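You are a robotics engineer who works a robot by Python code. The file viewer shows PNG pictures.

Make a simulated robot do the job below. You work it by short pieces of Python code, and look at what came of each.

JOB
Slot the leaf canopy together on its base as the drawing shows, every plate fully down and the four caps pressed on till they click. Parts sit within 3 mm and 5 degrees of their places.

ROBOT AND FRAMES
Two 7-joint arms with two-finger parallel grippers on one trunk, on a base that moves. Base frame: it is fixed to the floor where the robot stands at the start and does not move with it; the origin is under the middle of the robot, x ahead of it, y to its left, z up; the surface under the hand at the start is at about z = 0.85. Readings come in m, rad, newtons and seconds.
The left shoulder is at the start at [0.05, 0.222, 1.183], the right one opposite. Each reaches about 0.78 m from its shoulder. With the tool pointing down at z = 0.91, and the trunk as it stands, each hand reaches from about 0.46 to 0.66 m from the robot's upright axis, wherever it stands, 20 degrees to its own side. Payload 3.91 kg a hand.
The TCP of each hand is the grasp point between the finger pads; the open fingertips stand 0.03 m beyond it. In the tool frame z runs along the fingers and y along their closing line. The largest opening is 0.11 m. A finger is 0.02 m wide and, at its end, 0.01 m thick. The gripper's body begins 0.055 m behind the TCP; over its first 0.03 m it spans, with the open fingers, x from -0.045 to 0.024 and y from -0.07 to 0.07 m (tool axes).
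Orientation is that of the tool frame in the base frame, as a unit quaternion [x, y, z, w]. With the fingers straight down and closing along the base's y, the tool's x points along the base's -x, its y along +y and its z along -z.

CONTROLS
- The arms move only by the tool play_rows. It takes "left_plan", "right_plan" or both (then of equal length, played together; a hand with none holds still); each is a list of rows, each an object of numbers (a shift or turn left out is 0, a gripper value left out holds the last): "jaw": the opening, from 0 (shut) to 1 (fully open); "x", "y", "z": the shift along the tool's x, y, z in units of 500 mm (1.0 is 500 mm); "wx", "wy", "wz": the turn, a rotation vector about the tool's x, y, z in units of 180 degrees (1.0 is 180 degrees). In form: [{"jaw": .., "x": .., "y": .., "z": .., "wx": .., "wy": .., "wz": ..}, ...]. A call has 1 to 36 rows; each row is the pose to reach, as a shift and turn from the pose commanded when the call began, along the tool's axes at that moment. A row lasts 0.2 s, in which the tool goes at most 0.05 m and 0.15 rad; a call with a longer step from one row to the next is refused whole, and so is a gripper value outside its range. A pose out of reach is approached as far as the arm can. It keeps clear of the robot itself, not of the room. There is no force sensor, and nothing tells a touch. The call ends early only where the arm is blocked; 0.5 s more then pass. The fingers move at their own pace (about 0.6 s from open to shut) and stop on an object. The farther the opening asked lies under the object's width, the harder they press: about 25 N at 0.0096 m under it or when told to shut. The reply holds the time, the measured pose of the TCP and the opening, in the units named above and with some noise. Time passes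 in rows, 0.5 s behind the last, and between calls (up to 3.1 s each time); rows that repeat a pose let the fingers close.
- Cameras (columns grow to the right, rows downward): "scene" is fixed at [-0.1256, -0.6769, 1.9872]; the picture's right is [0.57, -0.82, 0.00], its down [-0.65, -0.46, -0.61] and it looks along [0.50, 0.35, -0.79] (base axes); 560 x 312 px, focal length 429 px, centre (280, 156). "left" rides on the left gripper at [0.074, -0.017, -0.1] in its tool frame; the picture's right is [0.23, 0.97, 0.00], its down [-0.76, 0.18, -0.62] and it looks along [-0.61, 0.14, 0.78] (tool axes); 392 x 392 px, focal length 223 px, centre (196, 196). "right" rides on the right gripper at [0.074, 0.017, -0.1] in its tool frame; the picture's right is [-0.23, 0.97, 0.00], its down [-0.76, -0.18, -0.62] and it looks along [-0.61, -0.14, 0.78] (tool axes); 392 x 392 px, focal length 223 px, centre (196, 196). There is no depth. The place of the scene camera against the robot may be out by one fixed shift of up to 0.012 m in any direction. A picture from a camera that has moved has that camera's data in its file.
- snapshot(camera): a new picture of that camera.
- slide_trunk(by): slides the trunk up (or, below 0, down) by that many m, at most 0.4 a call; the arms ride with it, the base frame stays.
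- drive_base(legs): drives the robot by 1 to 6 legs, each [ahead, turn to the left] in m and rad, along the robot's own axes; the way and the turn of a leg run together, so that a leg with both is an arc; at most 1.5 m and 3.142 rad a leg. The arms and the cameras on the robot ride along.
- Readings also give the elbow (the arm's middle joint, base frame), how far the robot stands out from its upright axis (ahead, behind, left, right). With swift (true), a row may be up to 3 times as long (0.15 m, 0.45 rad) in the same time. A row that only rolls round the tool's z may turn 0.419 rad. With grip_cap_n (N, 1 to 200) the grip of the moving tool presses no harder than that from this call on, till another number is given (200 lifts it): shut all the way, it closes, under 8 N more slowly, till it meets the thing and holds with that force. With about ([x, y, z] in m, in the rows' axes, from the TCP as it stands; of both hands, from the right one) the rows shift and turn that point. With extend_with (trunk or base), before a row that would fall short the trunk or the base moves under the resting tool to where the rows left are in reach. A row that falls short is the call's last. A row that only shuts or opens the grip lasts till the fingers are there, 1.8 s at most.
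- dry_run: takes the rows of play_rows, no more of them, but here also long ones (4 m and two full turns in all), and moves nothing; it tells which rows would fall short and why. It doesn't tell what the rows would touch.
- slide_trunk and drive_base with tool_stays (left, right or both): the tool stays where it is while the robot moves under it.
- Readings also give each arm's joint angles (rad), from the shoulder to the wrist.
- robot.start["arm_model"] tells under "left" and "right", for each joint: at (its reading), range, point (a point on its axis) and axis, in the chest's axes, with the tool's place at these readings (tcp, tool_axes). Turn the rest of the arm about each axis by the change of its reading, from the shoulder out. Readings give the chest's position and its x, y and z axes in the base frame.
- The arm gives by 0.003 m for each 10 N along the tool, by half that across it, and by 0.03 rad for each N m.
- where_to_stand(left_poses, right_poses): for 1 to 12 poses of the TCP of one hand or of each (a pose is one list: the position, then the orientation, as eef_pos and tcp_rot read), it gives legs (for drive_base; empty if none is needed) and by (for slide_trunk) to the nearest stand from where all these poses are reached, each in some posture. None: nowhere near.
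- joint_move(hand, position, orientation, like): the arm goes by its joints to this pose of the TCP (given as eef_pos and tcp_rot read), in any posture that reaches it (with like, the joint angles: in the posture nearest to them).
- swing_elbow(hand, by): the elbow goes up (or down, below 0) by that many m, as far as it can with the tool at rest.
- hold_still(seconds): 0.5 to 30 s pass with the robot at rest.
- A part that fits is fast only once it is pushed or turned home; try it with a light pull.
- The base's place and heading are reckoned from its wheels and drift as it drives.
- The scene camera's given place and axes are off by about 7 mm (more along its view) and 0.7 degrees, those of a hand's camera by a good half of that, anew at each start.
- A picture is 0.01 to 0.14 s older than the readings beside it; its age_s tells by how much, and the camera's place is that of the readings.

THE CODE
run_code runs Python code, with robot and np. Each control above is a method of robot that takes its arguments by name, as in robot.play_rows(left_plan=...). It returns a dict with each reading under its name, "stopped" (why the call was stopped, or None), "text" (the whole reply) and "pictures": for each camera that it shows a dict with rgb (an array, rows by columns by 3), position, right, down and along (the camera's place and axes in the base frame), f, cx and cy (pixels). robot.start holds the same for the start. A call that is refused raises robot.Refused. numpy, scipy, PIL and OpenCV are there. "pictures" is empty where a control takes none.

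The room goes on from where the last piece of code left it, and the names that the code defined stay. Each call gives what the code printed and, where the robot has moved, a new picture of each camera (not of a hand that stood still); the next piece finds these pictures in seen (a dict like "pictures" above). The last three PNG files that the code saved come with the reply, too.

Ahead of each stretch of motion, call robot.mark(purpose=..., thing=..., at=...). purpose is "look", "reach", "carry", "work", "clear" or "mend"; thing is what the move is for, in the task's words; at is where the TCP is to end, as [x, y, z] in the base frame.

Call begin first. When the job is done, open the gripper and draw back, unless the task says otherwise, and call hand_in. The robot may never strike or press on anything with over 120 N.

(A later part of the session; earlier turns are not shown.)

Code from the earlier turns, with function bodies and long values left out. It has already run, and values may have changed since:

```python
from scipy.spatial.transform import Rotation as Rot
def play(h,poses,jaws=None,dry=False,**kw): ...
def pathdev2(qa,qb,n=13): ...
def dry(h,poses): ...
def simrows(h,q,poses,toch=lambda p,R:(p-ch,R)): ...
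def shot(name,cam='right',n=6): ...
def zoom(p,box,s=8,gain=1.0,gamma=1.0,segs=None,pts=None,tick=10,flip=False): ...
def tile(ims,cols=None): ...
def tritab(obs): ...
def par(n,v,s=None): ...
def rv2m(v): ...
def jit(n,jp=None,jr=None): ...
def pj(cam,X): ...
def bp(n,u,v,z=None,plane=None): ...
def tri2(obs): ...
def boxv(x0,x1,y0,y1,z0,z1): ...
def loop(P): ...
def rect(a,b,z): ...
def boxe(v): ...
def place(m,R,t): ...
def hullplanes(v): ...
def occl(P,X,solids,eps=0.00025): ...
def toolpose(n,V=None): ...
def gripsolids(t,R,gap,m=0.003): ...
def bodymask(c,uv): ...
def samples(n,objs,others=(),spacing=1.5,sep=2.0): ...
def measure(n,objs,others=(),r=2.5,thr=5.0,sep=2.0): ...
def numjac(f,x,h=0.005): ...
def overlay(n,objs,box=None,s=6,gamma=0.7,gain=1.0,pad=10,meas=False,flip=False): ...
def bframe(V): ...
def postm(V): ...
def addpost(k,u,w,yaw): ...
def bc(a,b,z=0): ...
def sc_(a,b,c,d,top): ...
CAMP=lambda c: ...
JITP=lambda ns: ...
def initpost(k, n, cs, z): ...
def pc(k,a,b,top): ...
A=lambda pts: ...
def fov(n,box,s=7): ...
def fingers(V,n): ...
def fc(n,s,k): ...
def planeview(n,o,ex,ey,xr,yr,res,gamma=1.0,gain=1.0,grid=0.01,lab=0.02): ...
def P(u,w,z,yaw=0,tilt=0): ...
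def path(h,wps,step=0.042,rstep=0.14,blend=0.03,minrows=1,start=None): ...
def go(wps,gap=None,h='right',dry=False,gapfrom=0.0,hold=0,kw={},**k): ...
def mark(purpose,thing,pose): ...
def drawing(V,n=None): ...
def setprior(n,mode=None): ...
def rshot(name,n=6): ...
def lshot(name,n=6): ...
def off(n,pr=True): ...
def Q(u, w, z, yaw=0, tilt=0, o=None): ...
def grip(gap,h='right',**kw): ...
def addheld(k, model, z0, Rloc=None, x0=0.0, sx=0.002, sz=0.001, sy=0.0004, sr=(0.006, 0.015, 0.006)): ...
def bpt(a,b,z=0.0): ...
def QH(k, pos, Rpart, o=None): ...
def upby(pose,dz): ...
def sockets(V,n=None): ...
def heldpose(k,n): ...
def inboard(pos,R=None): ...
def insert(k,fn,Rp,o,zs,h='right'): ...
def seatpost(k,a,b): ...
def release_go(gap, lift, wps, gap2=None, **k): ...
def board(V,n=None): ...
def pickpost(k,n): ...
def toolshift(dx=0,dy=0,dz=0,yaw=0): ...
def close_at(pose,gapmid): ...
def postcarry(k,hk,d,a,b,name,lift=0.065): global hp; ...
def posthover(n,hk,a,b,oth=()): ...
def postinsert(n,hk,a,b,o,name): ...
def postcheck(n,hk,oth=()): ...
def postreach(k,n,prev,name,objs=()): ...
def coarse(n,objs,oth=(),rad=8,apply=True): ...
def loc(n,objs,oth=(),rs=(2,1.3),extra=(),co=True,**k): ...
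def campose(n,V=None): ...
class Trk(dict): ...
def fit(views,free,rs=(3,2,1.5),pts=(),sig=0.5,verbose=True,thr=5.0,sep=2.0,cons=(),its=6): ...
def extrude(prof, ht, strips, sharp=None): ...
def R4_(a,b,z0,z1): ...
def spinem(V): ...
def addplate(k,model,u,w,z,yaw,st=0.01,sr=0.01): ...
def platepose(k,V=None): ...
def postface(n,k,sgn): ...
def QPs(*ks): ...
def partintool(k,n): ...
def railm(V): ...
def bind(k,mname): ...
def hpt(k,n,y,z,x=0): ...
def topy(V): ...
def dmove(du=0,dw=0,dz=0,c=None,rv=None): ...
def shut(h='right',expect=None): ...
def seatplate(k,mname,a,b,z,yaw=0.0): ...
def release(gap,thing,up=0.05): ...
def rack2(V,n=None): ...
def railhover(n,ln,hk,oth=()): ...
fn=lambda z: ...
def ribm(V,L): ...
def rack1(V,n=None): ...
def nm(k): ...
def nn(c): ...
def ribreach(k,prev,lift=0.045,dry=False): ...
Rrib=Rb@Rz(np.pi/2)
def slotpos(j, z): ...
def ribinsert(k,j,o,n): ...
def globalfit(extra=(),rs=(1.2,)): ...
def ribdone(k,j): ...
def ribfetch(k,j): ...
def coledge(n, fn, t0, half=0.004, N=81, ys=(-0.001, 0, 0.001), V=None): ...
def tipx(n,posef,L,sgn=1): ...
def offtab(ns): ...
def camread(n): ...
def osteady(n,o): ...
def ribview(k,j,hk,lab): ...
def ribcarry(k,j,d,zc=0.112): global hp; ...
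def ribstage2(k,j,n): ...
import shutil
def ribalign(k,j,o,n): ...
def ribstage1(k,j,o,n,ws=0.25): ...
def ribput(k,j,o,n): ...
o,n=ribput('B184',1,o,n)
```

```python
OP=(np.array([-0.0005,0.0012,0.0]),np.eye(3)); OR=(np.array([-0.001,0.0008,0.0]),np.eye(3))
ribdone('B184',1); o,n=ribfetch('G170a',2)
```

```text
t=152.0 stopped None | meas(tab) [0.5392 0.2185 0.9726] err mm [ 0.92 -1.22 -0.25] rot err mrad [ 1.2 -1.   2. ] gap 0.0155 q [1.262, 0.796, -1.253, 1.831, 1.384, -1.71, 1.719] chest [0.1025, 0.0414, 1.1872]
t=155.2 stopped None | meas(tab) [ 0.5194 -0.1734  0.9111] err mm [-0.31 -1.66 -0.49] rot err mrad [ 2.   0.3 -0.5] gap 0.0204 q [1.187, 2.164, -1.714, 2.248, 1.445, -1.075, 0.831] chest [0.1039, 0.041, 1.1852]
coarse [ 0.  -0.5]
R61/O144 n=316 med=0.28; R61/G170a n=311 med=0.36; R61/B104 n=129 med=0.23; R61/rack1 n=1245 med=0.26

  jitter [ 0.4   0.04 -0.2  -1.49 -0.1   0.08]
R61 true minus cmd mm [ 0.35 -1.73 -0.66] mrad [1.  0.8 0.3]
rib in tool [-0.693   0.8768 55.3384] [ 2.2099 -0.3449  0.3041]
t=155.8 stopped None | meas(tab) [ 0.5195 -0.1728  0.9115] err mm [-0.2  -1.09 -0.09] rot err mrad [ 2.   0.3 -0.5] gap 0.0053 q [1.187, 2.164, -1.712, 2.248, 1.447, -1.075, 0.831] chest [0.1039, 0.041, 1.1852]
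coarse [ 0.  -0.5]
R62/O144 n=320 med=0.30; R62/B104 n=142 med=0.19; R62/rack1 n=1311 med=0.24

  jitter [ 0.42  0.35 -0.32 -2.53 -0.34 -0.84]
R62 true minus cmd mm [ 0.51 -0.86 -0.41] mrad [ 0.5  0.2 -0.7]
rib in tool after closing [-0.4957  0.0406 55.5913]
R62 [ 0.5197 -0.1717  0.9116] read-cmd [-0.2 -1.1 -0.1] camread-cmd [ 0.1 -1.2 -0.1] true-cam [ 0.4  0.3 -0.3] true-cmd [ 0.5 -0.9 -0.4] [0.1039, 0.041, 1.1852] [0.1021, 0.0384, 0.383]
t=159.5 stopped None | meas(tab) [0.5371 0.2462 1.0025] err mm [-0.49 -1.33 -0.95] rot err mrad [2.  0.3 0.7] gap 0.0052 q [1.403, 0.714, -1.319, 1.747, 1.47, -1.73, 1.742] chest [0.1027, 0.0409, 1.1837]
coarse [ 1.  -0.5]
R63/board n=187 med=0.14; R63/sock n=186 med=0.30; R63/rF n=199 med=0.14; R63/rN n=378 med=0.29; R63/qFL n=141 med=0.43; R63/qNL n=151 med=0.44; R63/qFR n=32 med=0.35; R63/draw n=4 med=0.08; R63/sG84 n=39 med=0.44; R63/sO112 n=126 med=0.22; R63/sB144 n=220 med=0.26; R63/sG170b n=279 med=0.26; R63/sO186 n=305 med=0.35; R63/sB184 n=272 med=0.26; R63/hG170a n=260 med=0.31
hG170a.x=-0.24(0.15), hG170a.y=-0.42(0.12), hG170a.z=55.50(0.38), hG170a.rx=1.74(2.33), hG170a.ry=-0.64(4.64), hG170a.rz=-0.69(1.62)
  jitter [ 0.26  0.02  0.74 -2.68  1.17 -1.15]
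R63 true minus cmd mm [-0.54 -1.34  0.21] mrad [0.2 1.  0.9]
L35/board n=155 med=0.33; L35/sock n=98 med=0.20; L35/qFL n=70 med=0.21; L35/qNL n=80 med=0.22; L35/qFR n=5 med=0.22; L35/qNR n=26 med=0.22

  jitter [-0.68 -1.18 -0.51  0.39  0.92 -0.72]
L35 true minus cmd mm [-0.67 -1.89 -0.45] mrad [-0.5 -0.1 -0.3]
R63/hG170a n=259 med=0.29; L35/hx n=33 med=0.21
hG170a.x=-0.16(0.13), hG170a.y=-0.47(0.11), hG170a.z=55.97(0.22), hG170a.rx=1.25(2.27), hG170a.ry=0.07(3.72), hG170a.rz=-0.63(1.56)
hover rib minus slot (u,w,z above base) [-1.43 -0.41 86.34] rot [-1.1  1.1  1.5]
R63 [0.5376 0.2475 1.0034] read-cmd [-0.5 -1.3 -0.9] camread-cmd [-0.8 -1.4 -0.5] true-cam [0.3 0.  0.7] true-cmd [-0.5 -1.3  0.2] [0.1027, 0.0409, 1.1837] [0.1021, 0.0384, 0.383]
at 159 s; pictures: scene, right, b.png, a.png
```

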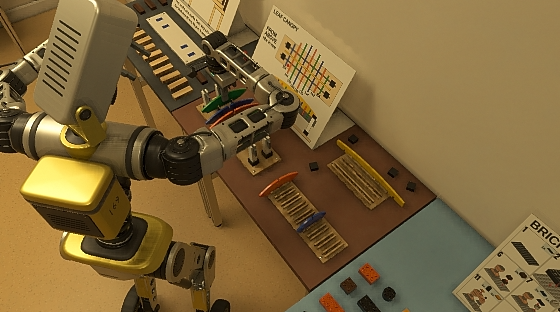

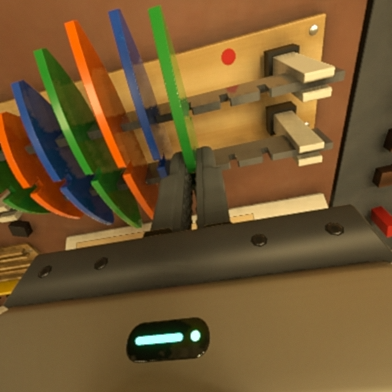

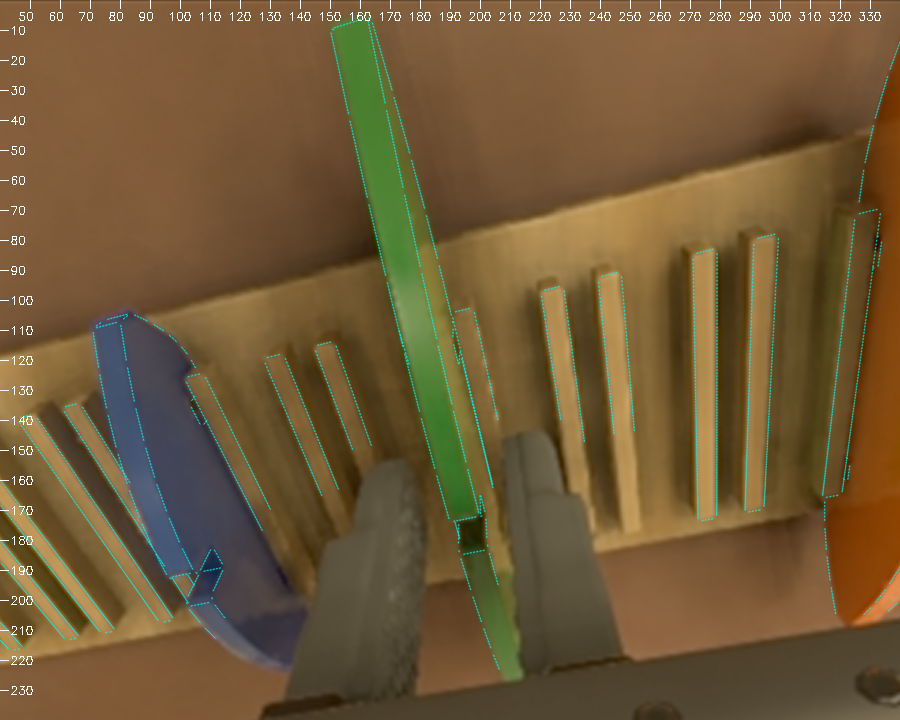

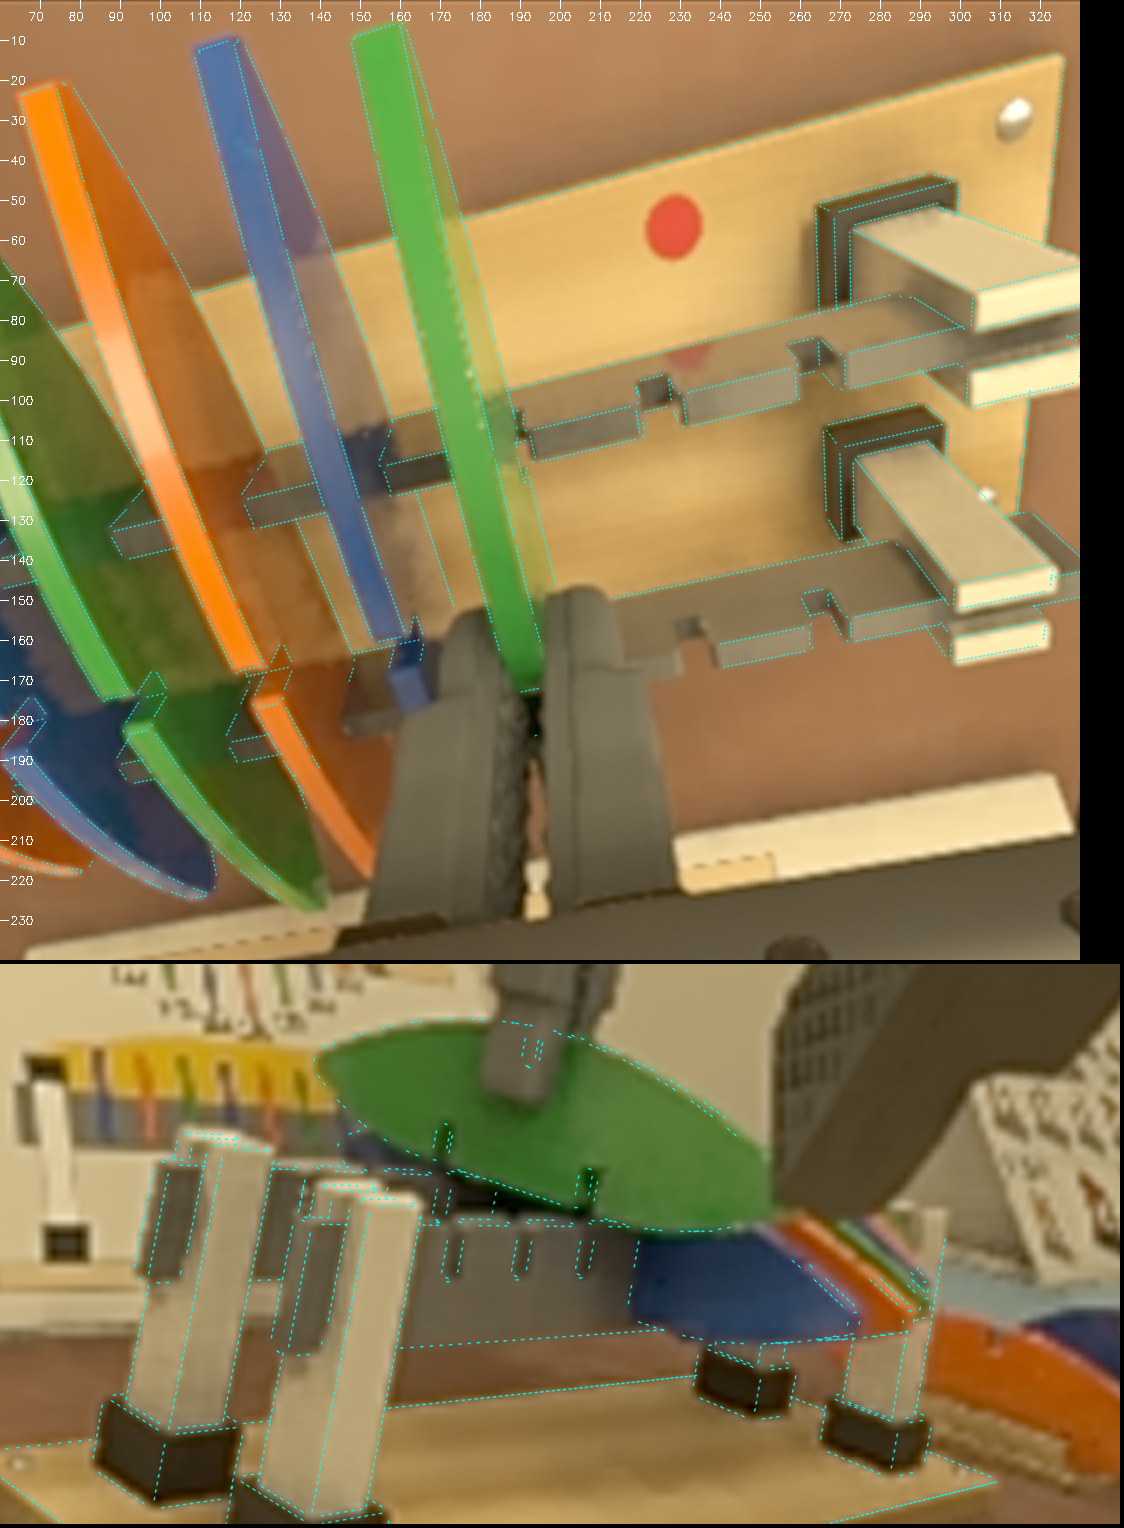

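```python
def ribput(k,j,o,n):
    o,n=ribalign(k,j,o,n)
    e=(inboard(heldpose('h'+k,n)[0])-inboard(slotpos(j,0)))
    if abs(e[1])>1.8: raise RuntimeError('not lined up')
    o,n=ribstage1(k,j,o,n)
    return ribstage2(k,j,n)
o,n=ribput('G170a',2,o,n)
```

```text
t=160.6 stopped None | meas(tab) [0.5394 0.2459 0.9886] err mm [ 1.26 -1.96 -0.12] rot err mrad [1.3 1.  1.6] gap 0.0052 q [1.377, 0.714, -1.33, 1.74, 1.445, -1.703, 1.731] chest [0.1028, 0.0409, 1.1837]
coarse [ 0.  -0.5]
R64/board n=186 med=0.13; R64/sock n=204 med=0.25; R64/rF n=204 med=0.16; R64/rN n=391 med=0.31; R64/qFL n=152 med=0.43; R64/qNL n=166 med=0.44; R64/qFR n=10 med=0.53; R64/sG84 n=12 med=0.20; R64/sO112 n=87 med=0.28; R64/sB144 n=214 med=0.27; R64/sG170b n=298 med=0.30; R64/sO186 n=346 med=0.32; R64/sB184 n=301 med=0.25; R64/hG170a n=262 med=0.30
hG170a.x=-0.23(0.15), hG170a.y=-0.39(0.12), hG170a.z=55.58(0.40), hG170a.rx=2.14(2.32), hG170a.ry=-1.12(4.68), hG170a.rz=-0.44(1.63)
  jitter [ 0.22  0.49  0.69 -1.66  0.65 -1.68]
R64 true minus cmd mm [ 1.17 -1.5   0.83] mrad [-1.   1.8  1.4]
L36/board n=155 med=0.31; L36/sock n=96 med=0.19; L36/qFL n=71 med=0.19; L36/qNL n=80 med=0.15; L36/qFR n=5 med=0.26; L36/qNR n=26 med=0.21

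  jitter [-0.58 -1.3  -0.59  0.6   0.94 -0.14]
L36 true minus cmd mm [-0.52 -2.06 -0.62] mrad [-0.7  0.2 -0.6]
R64/hG170a n=265 med=0.27; L36/hx n=26 med=0.21
hG170a.x=-0.14(0.12), hG170a.y=-0.45(0.11), hG170a.z=56.14(0.24), hG170a.rx=1.69(2.25), hG170a.ry=-2.54(3.66), hG170a.rz=-0.58(1.55)
in the slots rib minus slot (u,w,z above base) [ 0.81 -0.18 72.05] rot [-2.  -1.3  1.1]
R64 [0.5382 0.2479 0.9887] read-cmd [ 1.3 -2.  -0.1] camread-cmd [ 1.  -2.   0.1] true-cam [0.2 0.5 0.7] true-cmd [ 1.2 -1.5  0.8] [0.1028, 0.0409, 1.1837] [0.1021, 0.0384, 0.383]
t=161.9 stopped None | meas(tab) [0.5378 0.2462 0.9737] err mm [ 0.19 -1.81  2.83] rot err mrad [ 1.7 -1.   1.6] gap 0.0052 q [1.347, 0.712, -1.342, 1.738, 1.415, -1.674, 1.73] chest [0.1025, 0.0408, 1.1834]
coarse [0. 0.]
R65/board n=189 med=0.20; R65/sock n=220 med=0.24; R65/rF n=168 med=0.21; R65/rN n=414 med=0.36; R65/qFL n=175 med=0.43; R65/qNL n=190 med=0.52; R65/sO112 n=73 med=0.25; R65/sB144 n=156 med=0.30; R65/sG170b n=294 med=0.28; R65/sO186 n=379 med=0.34; R65/sB184 n=302 med=0.27; R65/hG170a n=260 med=0.25
hG170a.x=-0.13(0.15), hG170a.y=-0.39(0.12), hG170a.z=55.65(0.33), hG170a.rx=2.92(2.29), hG170a.ry=-1.72(4.58), hG170a.rz=-0.37(1.61)
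  jitter [-0.04  0.78  0.96 -1.51  1.6  -1.35]
R65 true minus cmd mm [ 0.56 -1.21  3.62] mrad [1.  0.3 1.2]
L37/board n=154 med=0.31; L37/sock n=97 med=0.21; L37/qFL n=73 med=0.28; L37/qNL n=80 med=0.18; L37/qFR n=4 med=0.27; L37/qNR n=27 med=0.13

  jitter [-0.72 -1.19 -0.32  0.37  0.7  -1.32]
L37 true minus cmd mm [-1.22 -2.04 -0.1 ] mrad [-0.8 -0.2  0.1]
R65/hG170a n=262 med=0.25; L37/hx n=17 med=0.27
hG170a.x=-0.13(0.13), hG170a.y=-0.40(0.11), hG170a.z=55.81(0.27), hG170a.rx=2.86(2.26), hG170a.ry=-1.67(4.06), hG170a.rz=-0.46(1.57)
seated rib minus slot (u,w,z above base) [-0.35  0.36 57.32] rot [-1.2 -2.   0.8]
R65 [0.5376 0.248  0.9709] read-cmd [ 0.2 -1.8  2.8] camread-cmd [ 0.6 -2.   2.7] true-cam [-0.   0.8  1. ] true-cmd [ 0.6 -1.2  3.6] [0.1025, 0.0408, 1.1834] [0.1021, 0.0384, 0.383]
at 162 s; pictures: scene, right, a.png
```

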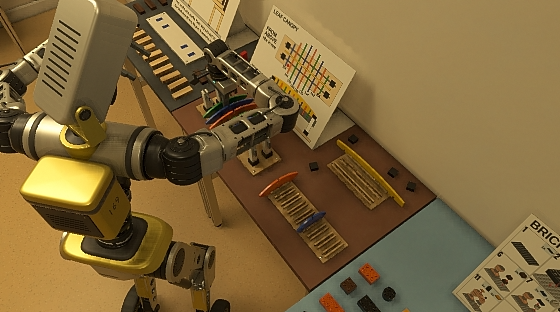

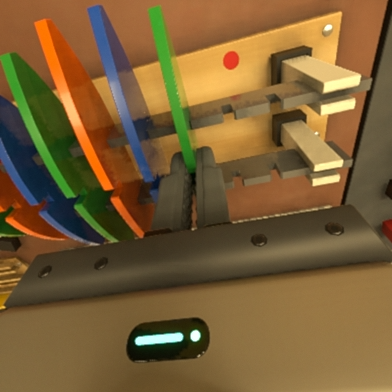

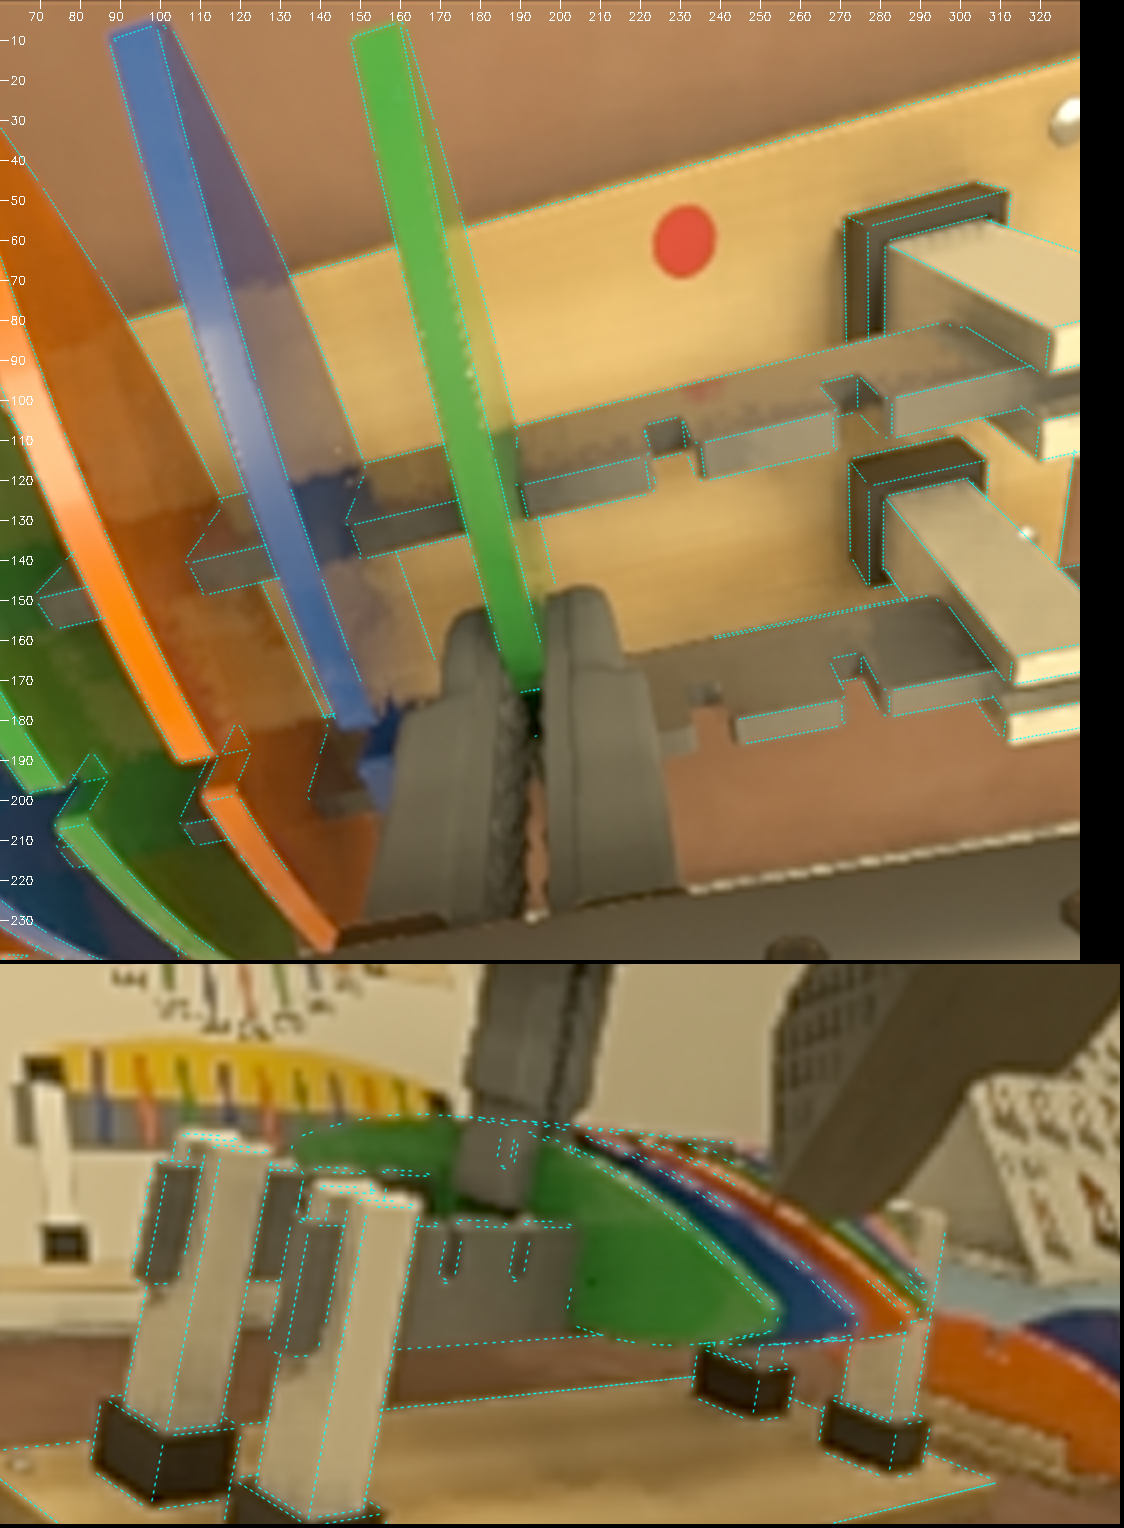

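```python
OP=(np.array([-0.0002,0.0013,0.0]),np.eye(3)); OR=(np.array([-0.0008,0.0009,0.0]),np.eye(3))
ribdone('G170a',2); o,n=ribfetch('O144',3)
```

```text
t=162.5 stopped None | meas(tab) [0.5373 0.246  0.9707] err mm [-0.28 -1.97 -0.17] rot err mrad [ 1.7 -1.   1.6] gap 0.0152 q [1.344, 0.712, -1.346, 1.738, 1.412, -1.67, 1.73] chest [0.1041, 0.0427, 1.1832]
t=165.5 stopped None | meas(tab) [ 0.52   -0.0773  0.9111] err mm [-0.44 -1.69 -0.49] rot err mrad [2.  0.3 1. ] gap 0.0205 q [1.143, 1.874, -1.597, 2.334, 1.353, -1.169, 1.232] chest [0.1029, 0.0414, 1.1885]
coarse [ 0.  -1.5]
R66/O144 n=231 med=0.21; R66/B104 n=42 med=0.30; R66/rack1 n=836 med=0.19

  jitter [ 0.4  -0.06  0.85  0.47 -0.36  0.04]
R66 true minus cmd mm [-0.61 -2.04 -0.02] mrad [1.4 0.1 2. ]
rib in tool [-1.4082  1.0695 55.9834] [ 1.5072 -1.111   2.0076]
t=166.0 stopped None | meas(tab) [ 0.5201 -0.0773  0.9117] err mm [-0.31 -1.75  0.11] rot err mrad [2.  0.3 1. ] gap 0.0055 q [1.143, 1.871, -1.595, 2.332, 1.353, -1.171, 1.234] chest [0.103, 0.0414, 1.1884]
coarse [-1.  -1.5]
R67/B104 n=39 med=0.24; R67/rack1 n=888 med=0.16

  jitter [ 0.44  0.98  1.1  -0.19 -0.33 -0.18]
R67 true minus cmd mm [-0.27 -0.95  0.48] mrad [2.2 0.9 2.5]
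rib in tool after closing [-1.1176 -0.0731 56.4828]
R67 [ 0.5204 -0.0756  0.9116] read-cmd [-0.3 -1.8  0.1] camread-cmd [-0.7 -1.9 -0.6] true-cam [0.4 1.  1.1] true-cmd [-0.3 -0.9  0.5] [0.103, 0.0414, 1.1884] [0.1021, 0.0384, 0.383]
t=169.5 stopped None | meas(tab) [0.5372 0.2755 1.0041] err mm [-0.27 -0.07 -0.24] rot err mrad [2.  0.3 0.7] gap 0.0054 q [1.382, 0.611, -1.292, 1.639, 1.426, -1.747, 1.726] chest [0.1033, 0.0415, 1.1883]
coarse [1. 0.]
R68/board n=169 med=0.14; R68/sock n=115 med=0.37; R68/rF n=122 med=0.18; R68/rN n=290 med=0.32; R68/qFL n=101 med=0.36; R68/qNL n=121 med=0.31; R68/draw n=4 med=0.04; R68/sO112 n=60 med=0.22; R68/sB144 n=130 med=0.34; R68/sG170b n=258 med=0.29; R68/sO186 n=307 med=0.28; R68/sB184 n=299 med=0.31; R68/sG170a n=235 med=0.31; R68/hO144 n=187 med=0.21
hO144.x=-1.54(0.32), hO144.y=-0.32(0.13), hO144.z=56.45(0.41), hO144.rx=1.36(2.50), hO144.ry=0.79(4.61), hO144.rz=-0.34(1.84)
  jitter [-0.33 -0.14  0.07 -1.96 -0.19  0.64]
R68 true minus cmd mm [-0.87 -0.78 -0.15] mrad [ 0.2 -0.1  2.1]
L38/board n=154 med=0.33; L38/sock n=99 med=0.21; L38/qFL n=72 med=0.23; L38/qNL n=81 med=0.17; L38/qFR n=5 med=0.19; L38/qNR n=27 med=0.20

  jitter [-0.59 -1.31 -0.41  0.76  0.63 -0.82]
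L38 true minus cmd mm [-0.69 -1.89 -0.69] mrad [-1.   0.3 -0.2]
R68/hO144 n=188 med=0.21; L38/hx n=37 med=0.24
hO144.x=-1.22(0.27), hO144.y=-0.33(0.12), hO144.z=56.30(0.23), hO144.rx=1.68(2.41), hO144.ry=1.30(3.96), hO144.rz=0.52(1.76)
tip excess mm -0.46 117.36159741133152
hover rib minus slot (u,w,z above base) [-0.97  0.39 86.54] rot [-1.5  1.2  1.6]
R68 [0.5375 0.2756 1.0043] read-cmd [-0.3 -0.1 -0.2] camread-cmd [-0.5 -0.6 -0.2] true-cam [-0.3 -0.1  0.1] true-cmd [-0.9 -0.8 -0.1] [0.1033, 0.0415, 1.1883] [0.1021, 0.0384, 0.383]
at 169 s; pictures: scene, right, b.png, a.png
```

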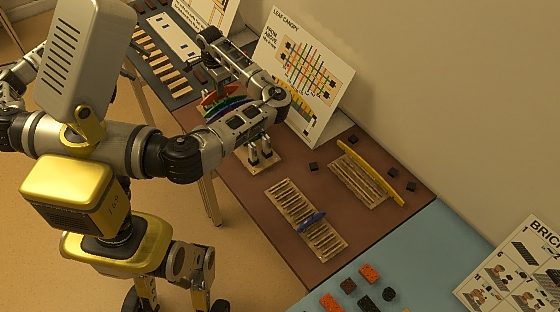

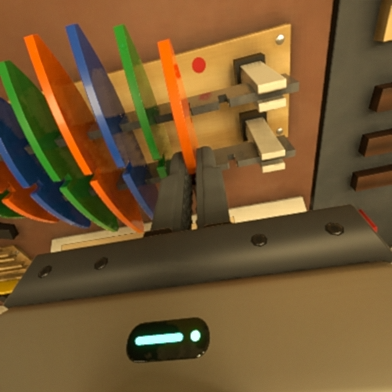

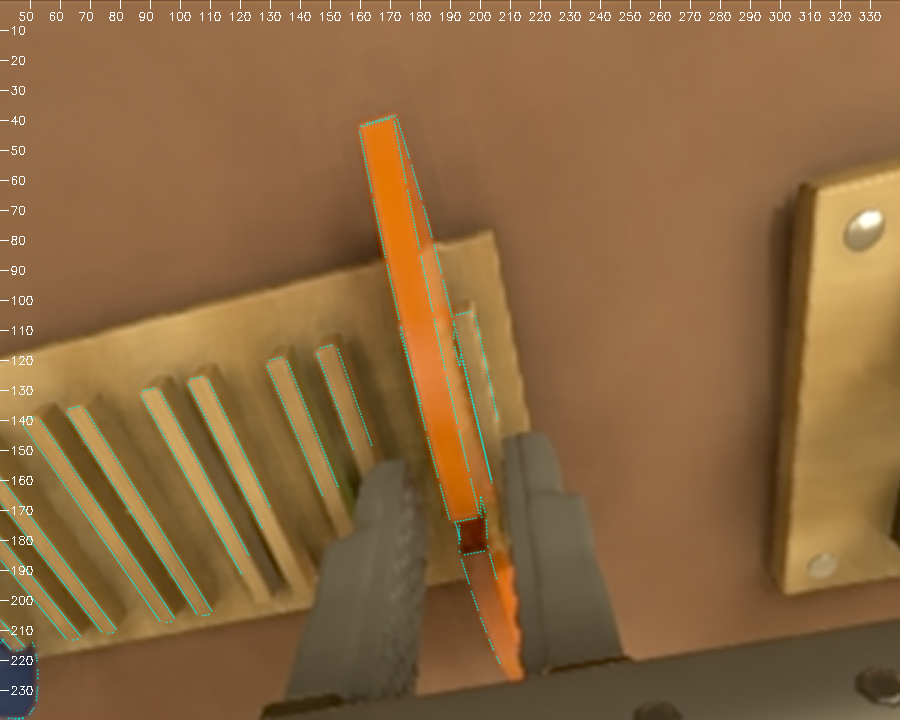

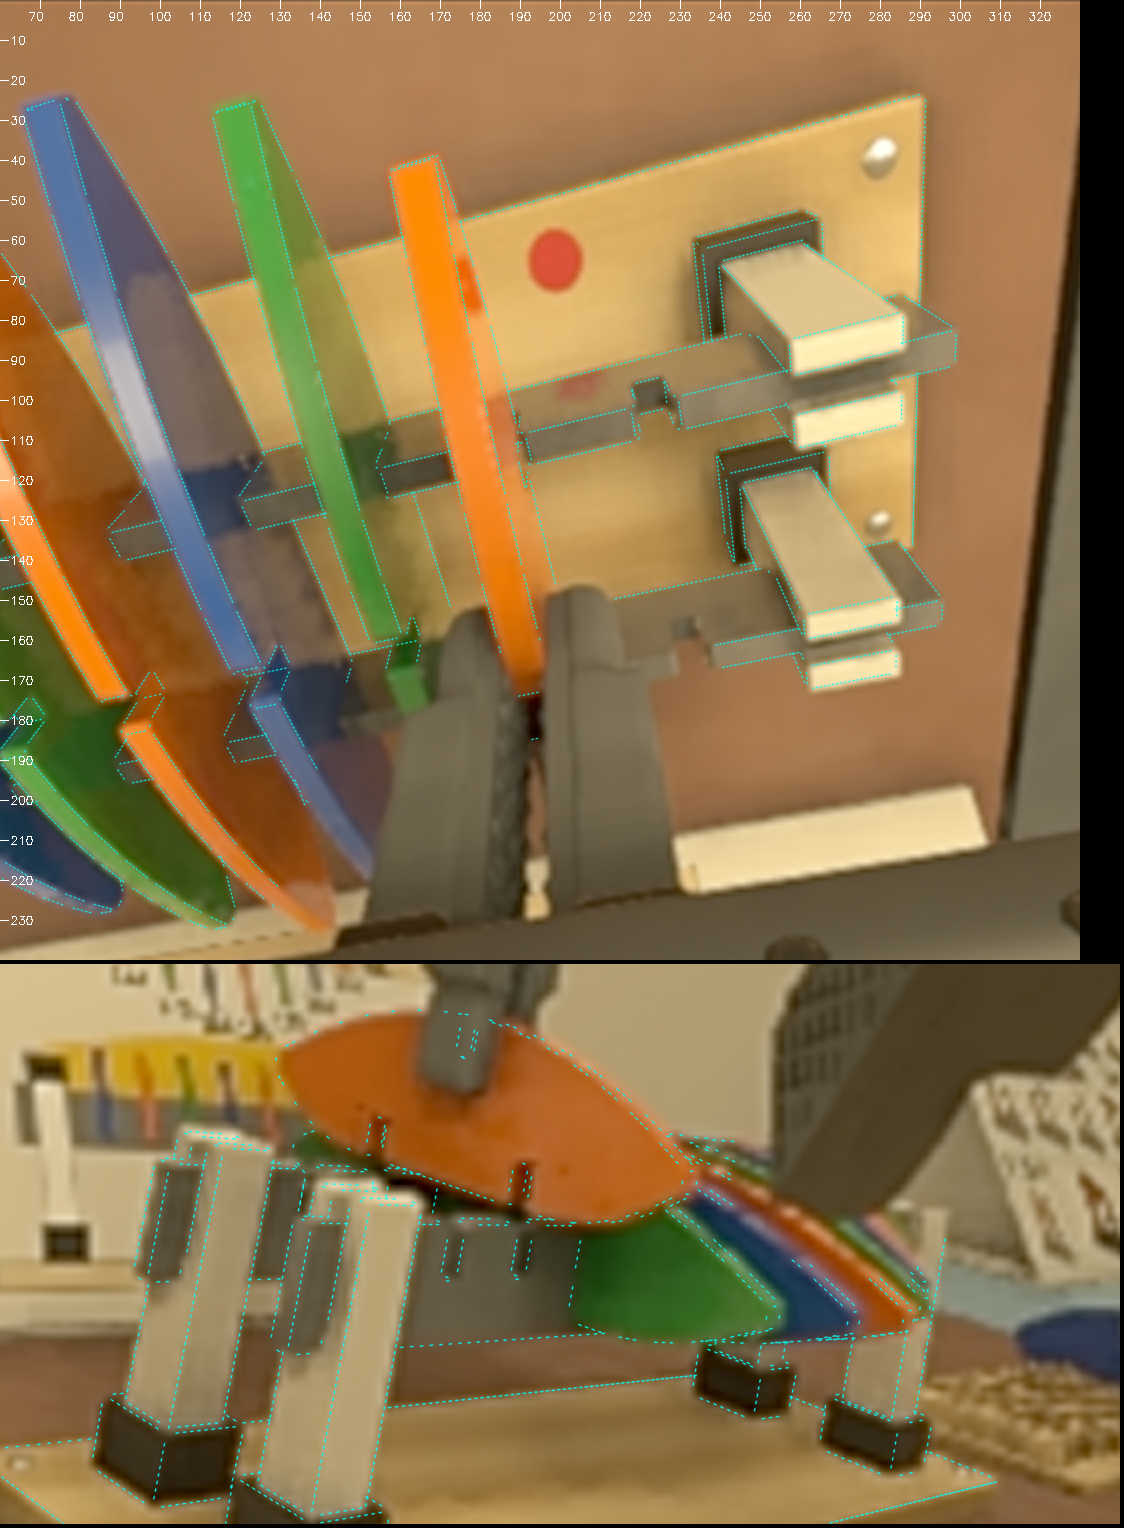

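```python
o,n=ribput('O144',3,o,n)
```

```text
t=170.6 stopped None | meas(tab) [0.5386 0.2743 0.9896] err mm [ 0.87 -1.03  0.37] rot err mrad [1.1 1.  1.7] gap 0.0054 q [1.354, 0.614, -1.304, 1.637, 1.403, -1.721, 1.717] chest [0.1033, 0.0415, 1.1883]
coarse [0.  0.5]
R69/board n=162 med=0.20; R69/sock n=166 med=0.28; R69/rF n=107 med=0.20; R69/rN n=306 med=0.32; R69/qFL n=121 med=0.37; R69/qNL n=140 med=0.40; R69/sO112 n=27 med=0.26; R69/sB144 n=112 med=0.35; R69/sG170b n=207 med=0.37; R69/sO186 n=334 med=0.24; R69/sB184 n=326 med=0.31; R69/sG170a n=252 med=0.29; R69/hO144 n=185 med=0.18
hO144.x=-1.65(0.32), hO144.y=-0.27(0.13), hO144.z=56.40(0.41), hO144.rx=1.15(2.51), hO144.ry=1.21(4.62), hO144.rz=0.17(1.85)
  jitter [-0.75  0.3  -0.34 -1.57 -1.39  0.97]
R69 true minus cmd mm [-0.22 -1.34 -0.14] mrad [-0.5  0.5  3.6]
L39/board n=155 med=0.30; L39/sock n=94 med=0.18; L39/qFL n=73 med=0.22; L39/qNL n=82 med=0.17; L39/qFR n=5 med=0.23; L39/qNR n=26 med=0.18

  jitter [-0.6  -1.41 -0.53  0.78  0.59 -0.24]
L39 true minus cmd mm [-0.5  -1.96 -0.38] mrad [-0.8  1.5 -0.5]
R69/hO144 n=186 med=0.17; L39/hx n=19 med=0.35
hO144.x=-1.50(0.29), hO144.y=-0.26(0.12), hO144.z=56.26(0.30), hO144.rx=1.62(2.44), hO144.ry=2.65(3.99), hO144.rz=0.20(1.79)
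tip excess mm -0.27 115.94710025253623
in the slots rib minus slot (u,w,z above base) [ 0.21 -0.34 71.47] rot [-1.2  2.5  2.4]
R69 [0.5377 0.2754 0.9892] read-cmd [ 0.9 -1.   0.4] camread-cmd [ 0.5 -1.6  0.2] true-cam [-0.7  0.3 -0.3] true-cmd [-0.2 -1.3 -0.1] [0.1033, 0.0415, 1.1883] [0.1021, 0.0384, 0.383]
t=171.9 stopped None | meas(tab) [0.537  0.2723 0.9742] err mm [-0.59 -3.28  2.24] rot err mrad [1.1 1.  1.7] gap 0.0054 q [1.326, 0.614, -1.314, 1.634, 1.379, -1.693, 1.712] chest [0.1029, 0.0414, 1.1884]
coarse [-2.  -0.5]
R70/board n=165 med=0.18; R70/sock n=182 med=0.27; R70/rF n=93 med=0.25; R70/rN n=327 med=0.25; R70/qFL n=134 med=0.43; R70/qNL n=163 med=0.39; R70/sO112 n=16 med=0.28; R70/sB144 n=86 med=0.33; R70/sG170b n=151 med=0.41; R70/sO186 n=305 med=0.22; R70/sB184 n=366 med=0.29; R70/sG170a n=261 med=0.26; R70/hO144 n=182 med=0.18
hO144.x=-1.80(0.32), hO144.y=-0.27(0.13), hO144.z=56.33(0.41), hO144.rx=1.76(2.49), hO144.ry=1.62(4.63), hO144.rz=0.60(1.83)
  jitter [ 0.05  1.17 -0.17 -0.97 -3.08  0.89]
R70 true minus cmd mm [-0.04 -1.66  2.08] mrad [ 0.6 -0.8  3.3]
L40/board n=154 med=0.27; L40/sock n=101 med=0.19; L40/qFL n=69 med=0.21; L40/qNL n=81 med=0.22; L40/qFR n=5 med=0.80; L40/qNR n=27 med=0.14

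  jitter [-0.79 -1.39 -0.44  0.44  0.67 -0.77]
L40 true minus cmd mm [-0.93 -2.04 -0.03] mrad [-0.7  1.2 -0.1]
R70/hO144 n=182 med=0.17; L40/hx n=14 med=0.43
hO144.x=-1.71(0.30), hO144.y=-0.25(0.12), hO144.z=56.13(0.32), hO144.rx=2.16(2.44), hO144.ry=1.89(4.19), hO144.rz=0.70(1.80)
tip excess mm -0.28 119.5712817239429
seated rib minus slot (u,w,z above base) [ 0.52 -0.38 56.56] rot [-0.7  0.4  1.7]
R70 [0.5376 0.2756 0.972 ] read-cmd [-0.6 -3.3  2.2] camread-cmd [-0.1 -2.8  2.3] true-cam [ 0.   1.2 -0.2] true-cmd [-0.  -1.7  2.1] [0.1029, 0.0414, 1.1884] [0.1021, 0.0384, 0.383]
at 172 s; pictures: scene, right, a.png
```

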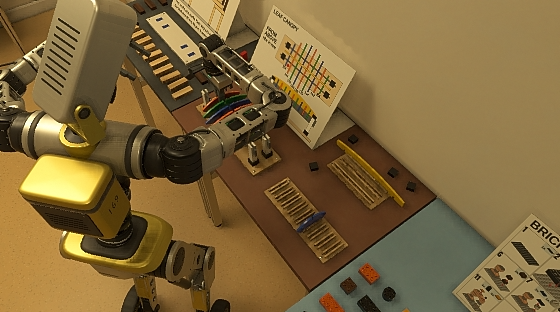

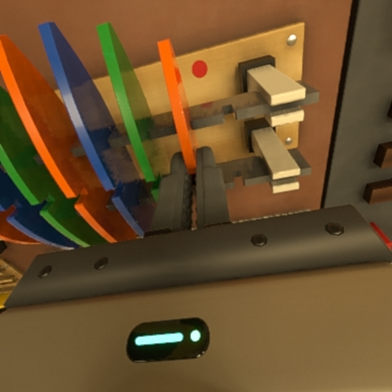

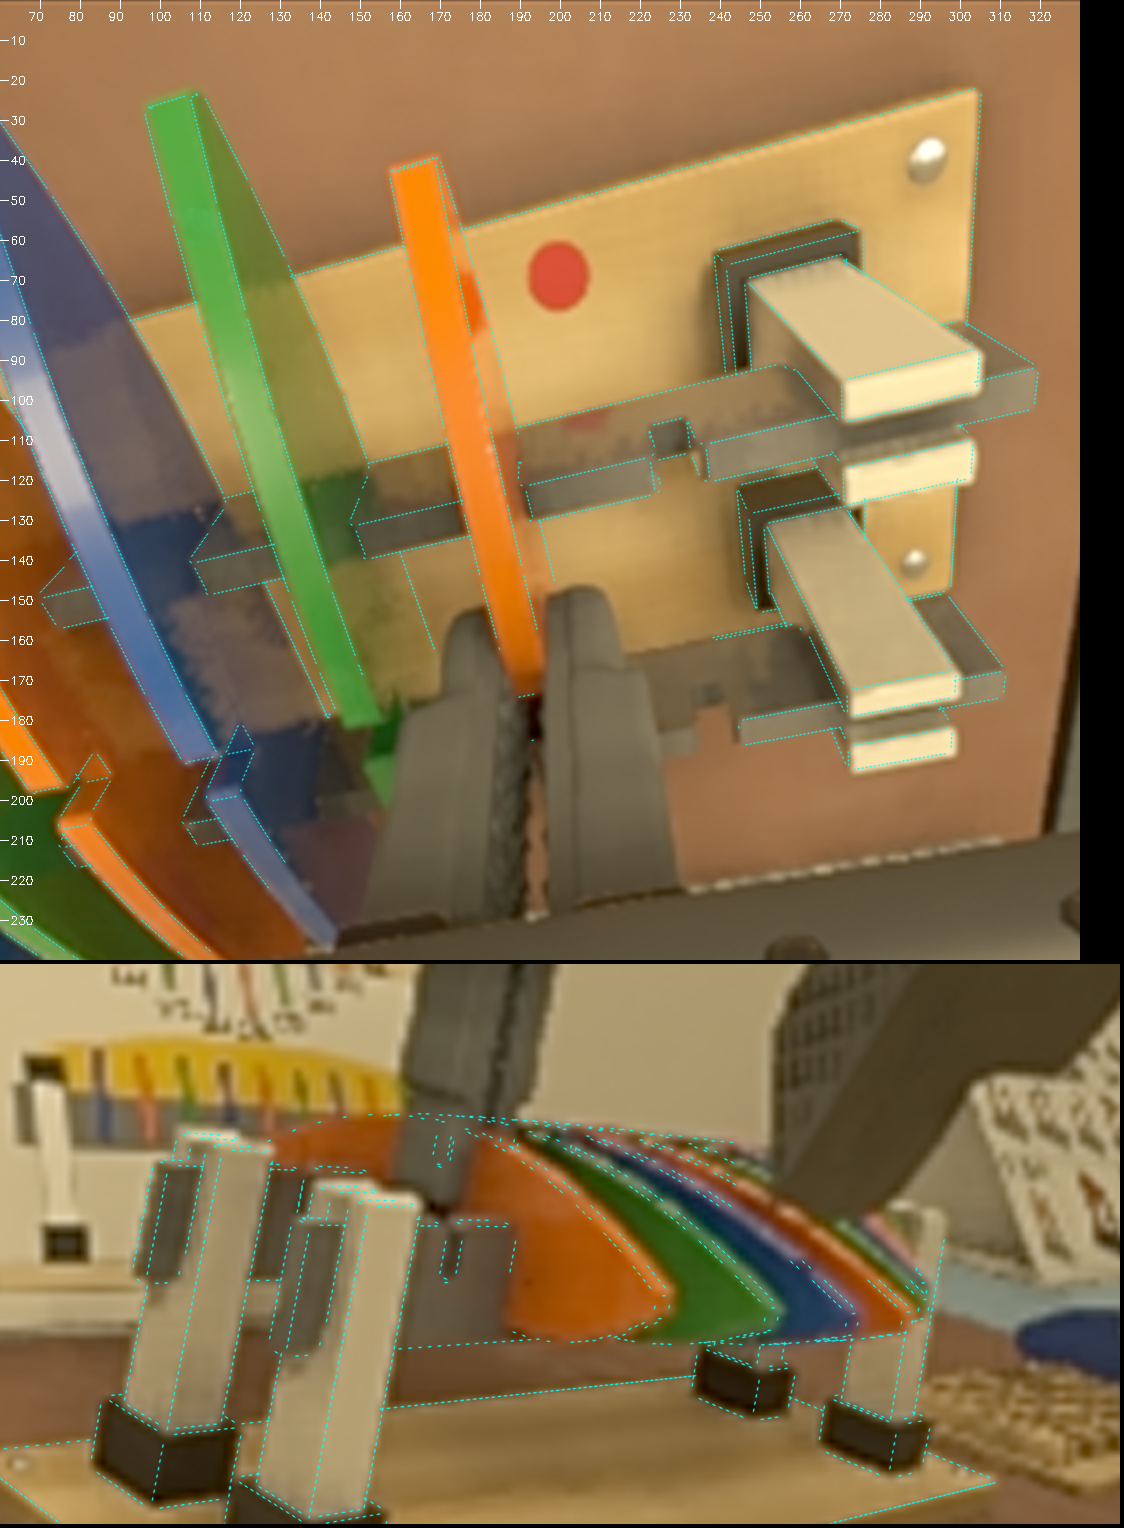

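```python
OP=(np.array([0.0003,0.001,0.0]),np.eye(3)); OR=(np.array([-0.0005,0.0012,0.0]),np.eye(3))
ribdone('O144',3); o,n=ribfetch('B104',4)
```

```text
t=172.5 stopped None | meas(tab) [0.5376 0.2747 0.9718] err mm [ 0.04 -0.84 -0.16] rot err mrad [1.1 1.  1.7] gap 0.0154 q [1.325, 0.614, -1.316, 1.634, 1.375, -1.689, 1.712] chest [0.1032, 0.0415, 1.1882]
t=176.3 stopped None | meas(tab) [ 0.5202 -0.2371  0.9104] err mm [ 0.25 -1.8  -1.13] rot err mrad [ 2.   0.3 -1.4] gap 0.0203 q [1.325, 2.3, -1.815, 2.124, 1.487, -1.119, 0.552] chest [0.1035, 0.0411, 1.1872]
coarse [-0.5 -0.5]
R71/B104 n=154 med=0.29; R71/rack1 n=1398 med=0.13

  jitter [-0.37  0.4   0.99  0.5  -0.12  0.36]
R71 true minus cmd mm [ 0.2  -1.49 -0.08] mrad [ 3.6  1.5 -0.3]
rib in tool [-0.379   0.0916 55.9185] [ 8.0685 -3.1687 -0.3448]
t=176.9 stopped None | meas(tab) [ 0.5214 -0.2371  0.9119] err mm [ 1.42 -1.81  0.37] rot err mrad [ 2.   0.3 -1.4] gap 0.0058 q [1.325, 2.302, -1.813, 2.124, 1.489, -1.122, 0.552] chest [0.1036, 0.041, 1.1871]
coarse [-1. -1.]
R72/rack1 n=1493 med=0.14

  jitter [-0.74  0.49  0.94  1.28 -0.07 -0.22]
R72 true minus cmd mm [ 0.56 -1.29  0.54] mrad [ 2.9  1.4 -1.1]
rib in tool after closing [-0.0199 -0.0707 56.5358]
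R72 [ 0.5199 -0.2353  0.9115] read-cmd [ 1.4 -1.8  0.4] camread-cmd [ 1.3 -1.8 -0.4] true-cam [-0.7  0.5  0.9] true-cmd [ 0.6 -1.3  0.5] [0.1036, 0.041, 1.1871] [0.1021, 0.0384, 0.383]
t=181.1 stopped None | meas(tab) [0.5385 0.3032 1.0055] err mm [-0.74 -0.09  1.11] rot err mrad [2.  0.3 0.7] gap 0.0057 q [1.433, 0.524, -1.337, 1.518, 1.442, -1.724, 1.702] chest [0.1029, 0.0418, 1.1857]
coarse [ 0.5 -1. ]
R73/board n=168 med=0.14; R73/sock n=127 med=0.21; R73/rF n=85 med=0.14; R73/rN n=223 med=0.21; R73/qFL n=46 med=0.60; R73/qNL n=87 med=0.44; R73/draw n=6 med=0.10; R73/sO112 n=13 med=0.29; R73/sB144 n=75 med=0.35; R73/sG170b n=136 med=0.36; R73/sO186 n=264 med=0.23; R73/sB184 n=305 med=0.22; R73/sG170a n=269 med=0.29; R73/sO144 n=206 med=0.20; R73/hB104 n=124 med=0.20
hB104.x=-0.26(0.30), hB104.y=-0.33(0.12), hB104.z=56.50(0.41), hB104.rx=2.56(2.56), hB104.ry=1.19(4.65), hB104.rz=-0.91(2.26)
  jitter [ 0.15 -0.6  -0.45 -0.57 -2.26  0.16]
R73 true minus cmd mm [-0.62 -1.01  0.74] mrad [ 2.1 -1.5  1.6]
L41/board n=154 med=0.34; L41/sock n=99 med=0.18; L41/qFL n=72 med=0.19; L41/qNL n=82 med=0.16; L41/qFR n=5 med=0.22; L41/qNR n=27 med=0.20

  jitter [-0.84 -1.31 -0.68  0.5   1.11 -1.1 ]
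L41 true minus cmd mm [-0.76 -1.88  0.08] mrad [ 0.  -1.1 -0.6]
R73/hB104 n=124 med=0.22; L41/hx n=32 med=0.51
hB104.x=-0.13(0.26), hB104.y=-0.34(0.11), hB104.z=56.35(0.33), hB104.rx=2.77(2.49), hB104.ry=0.98(4.38), hB104.rz=-0.32(2.21)
tip excess mm 0.96 188.02882341235335
hover rib minus slot (u,w,z above base) [-0.13 -0.04 87.42] rot [-0.7 -0.5  2. ]
R73 [0.5393 0.3033 1.0044] read-cmd [-0.7 -0.1  1.1] camread-cmd [-0.8 -0.4  1.2] true-cam [ 0.1 -0.6 -0.4] true-cmd [-0.6 -1.   0.7] [0.1029, 0.0418, 1.1857] [0.1021, 0.0384, 0.383]
at 181 s; pictures: scene, right, b.png, a.png
```

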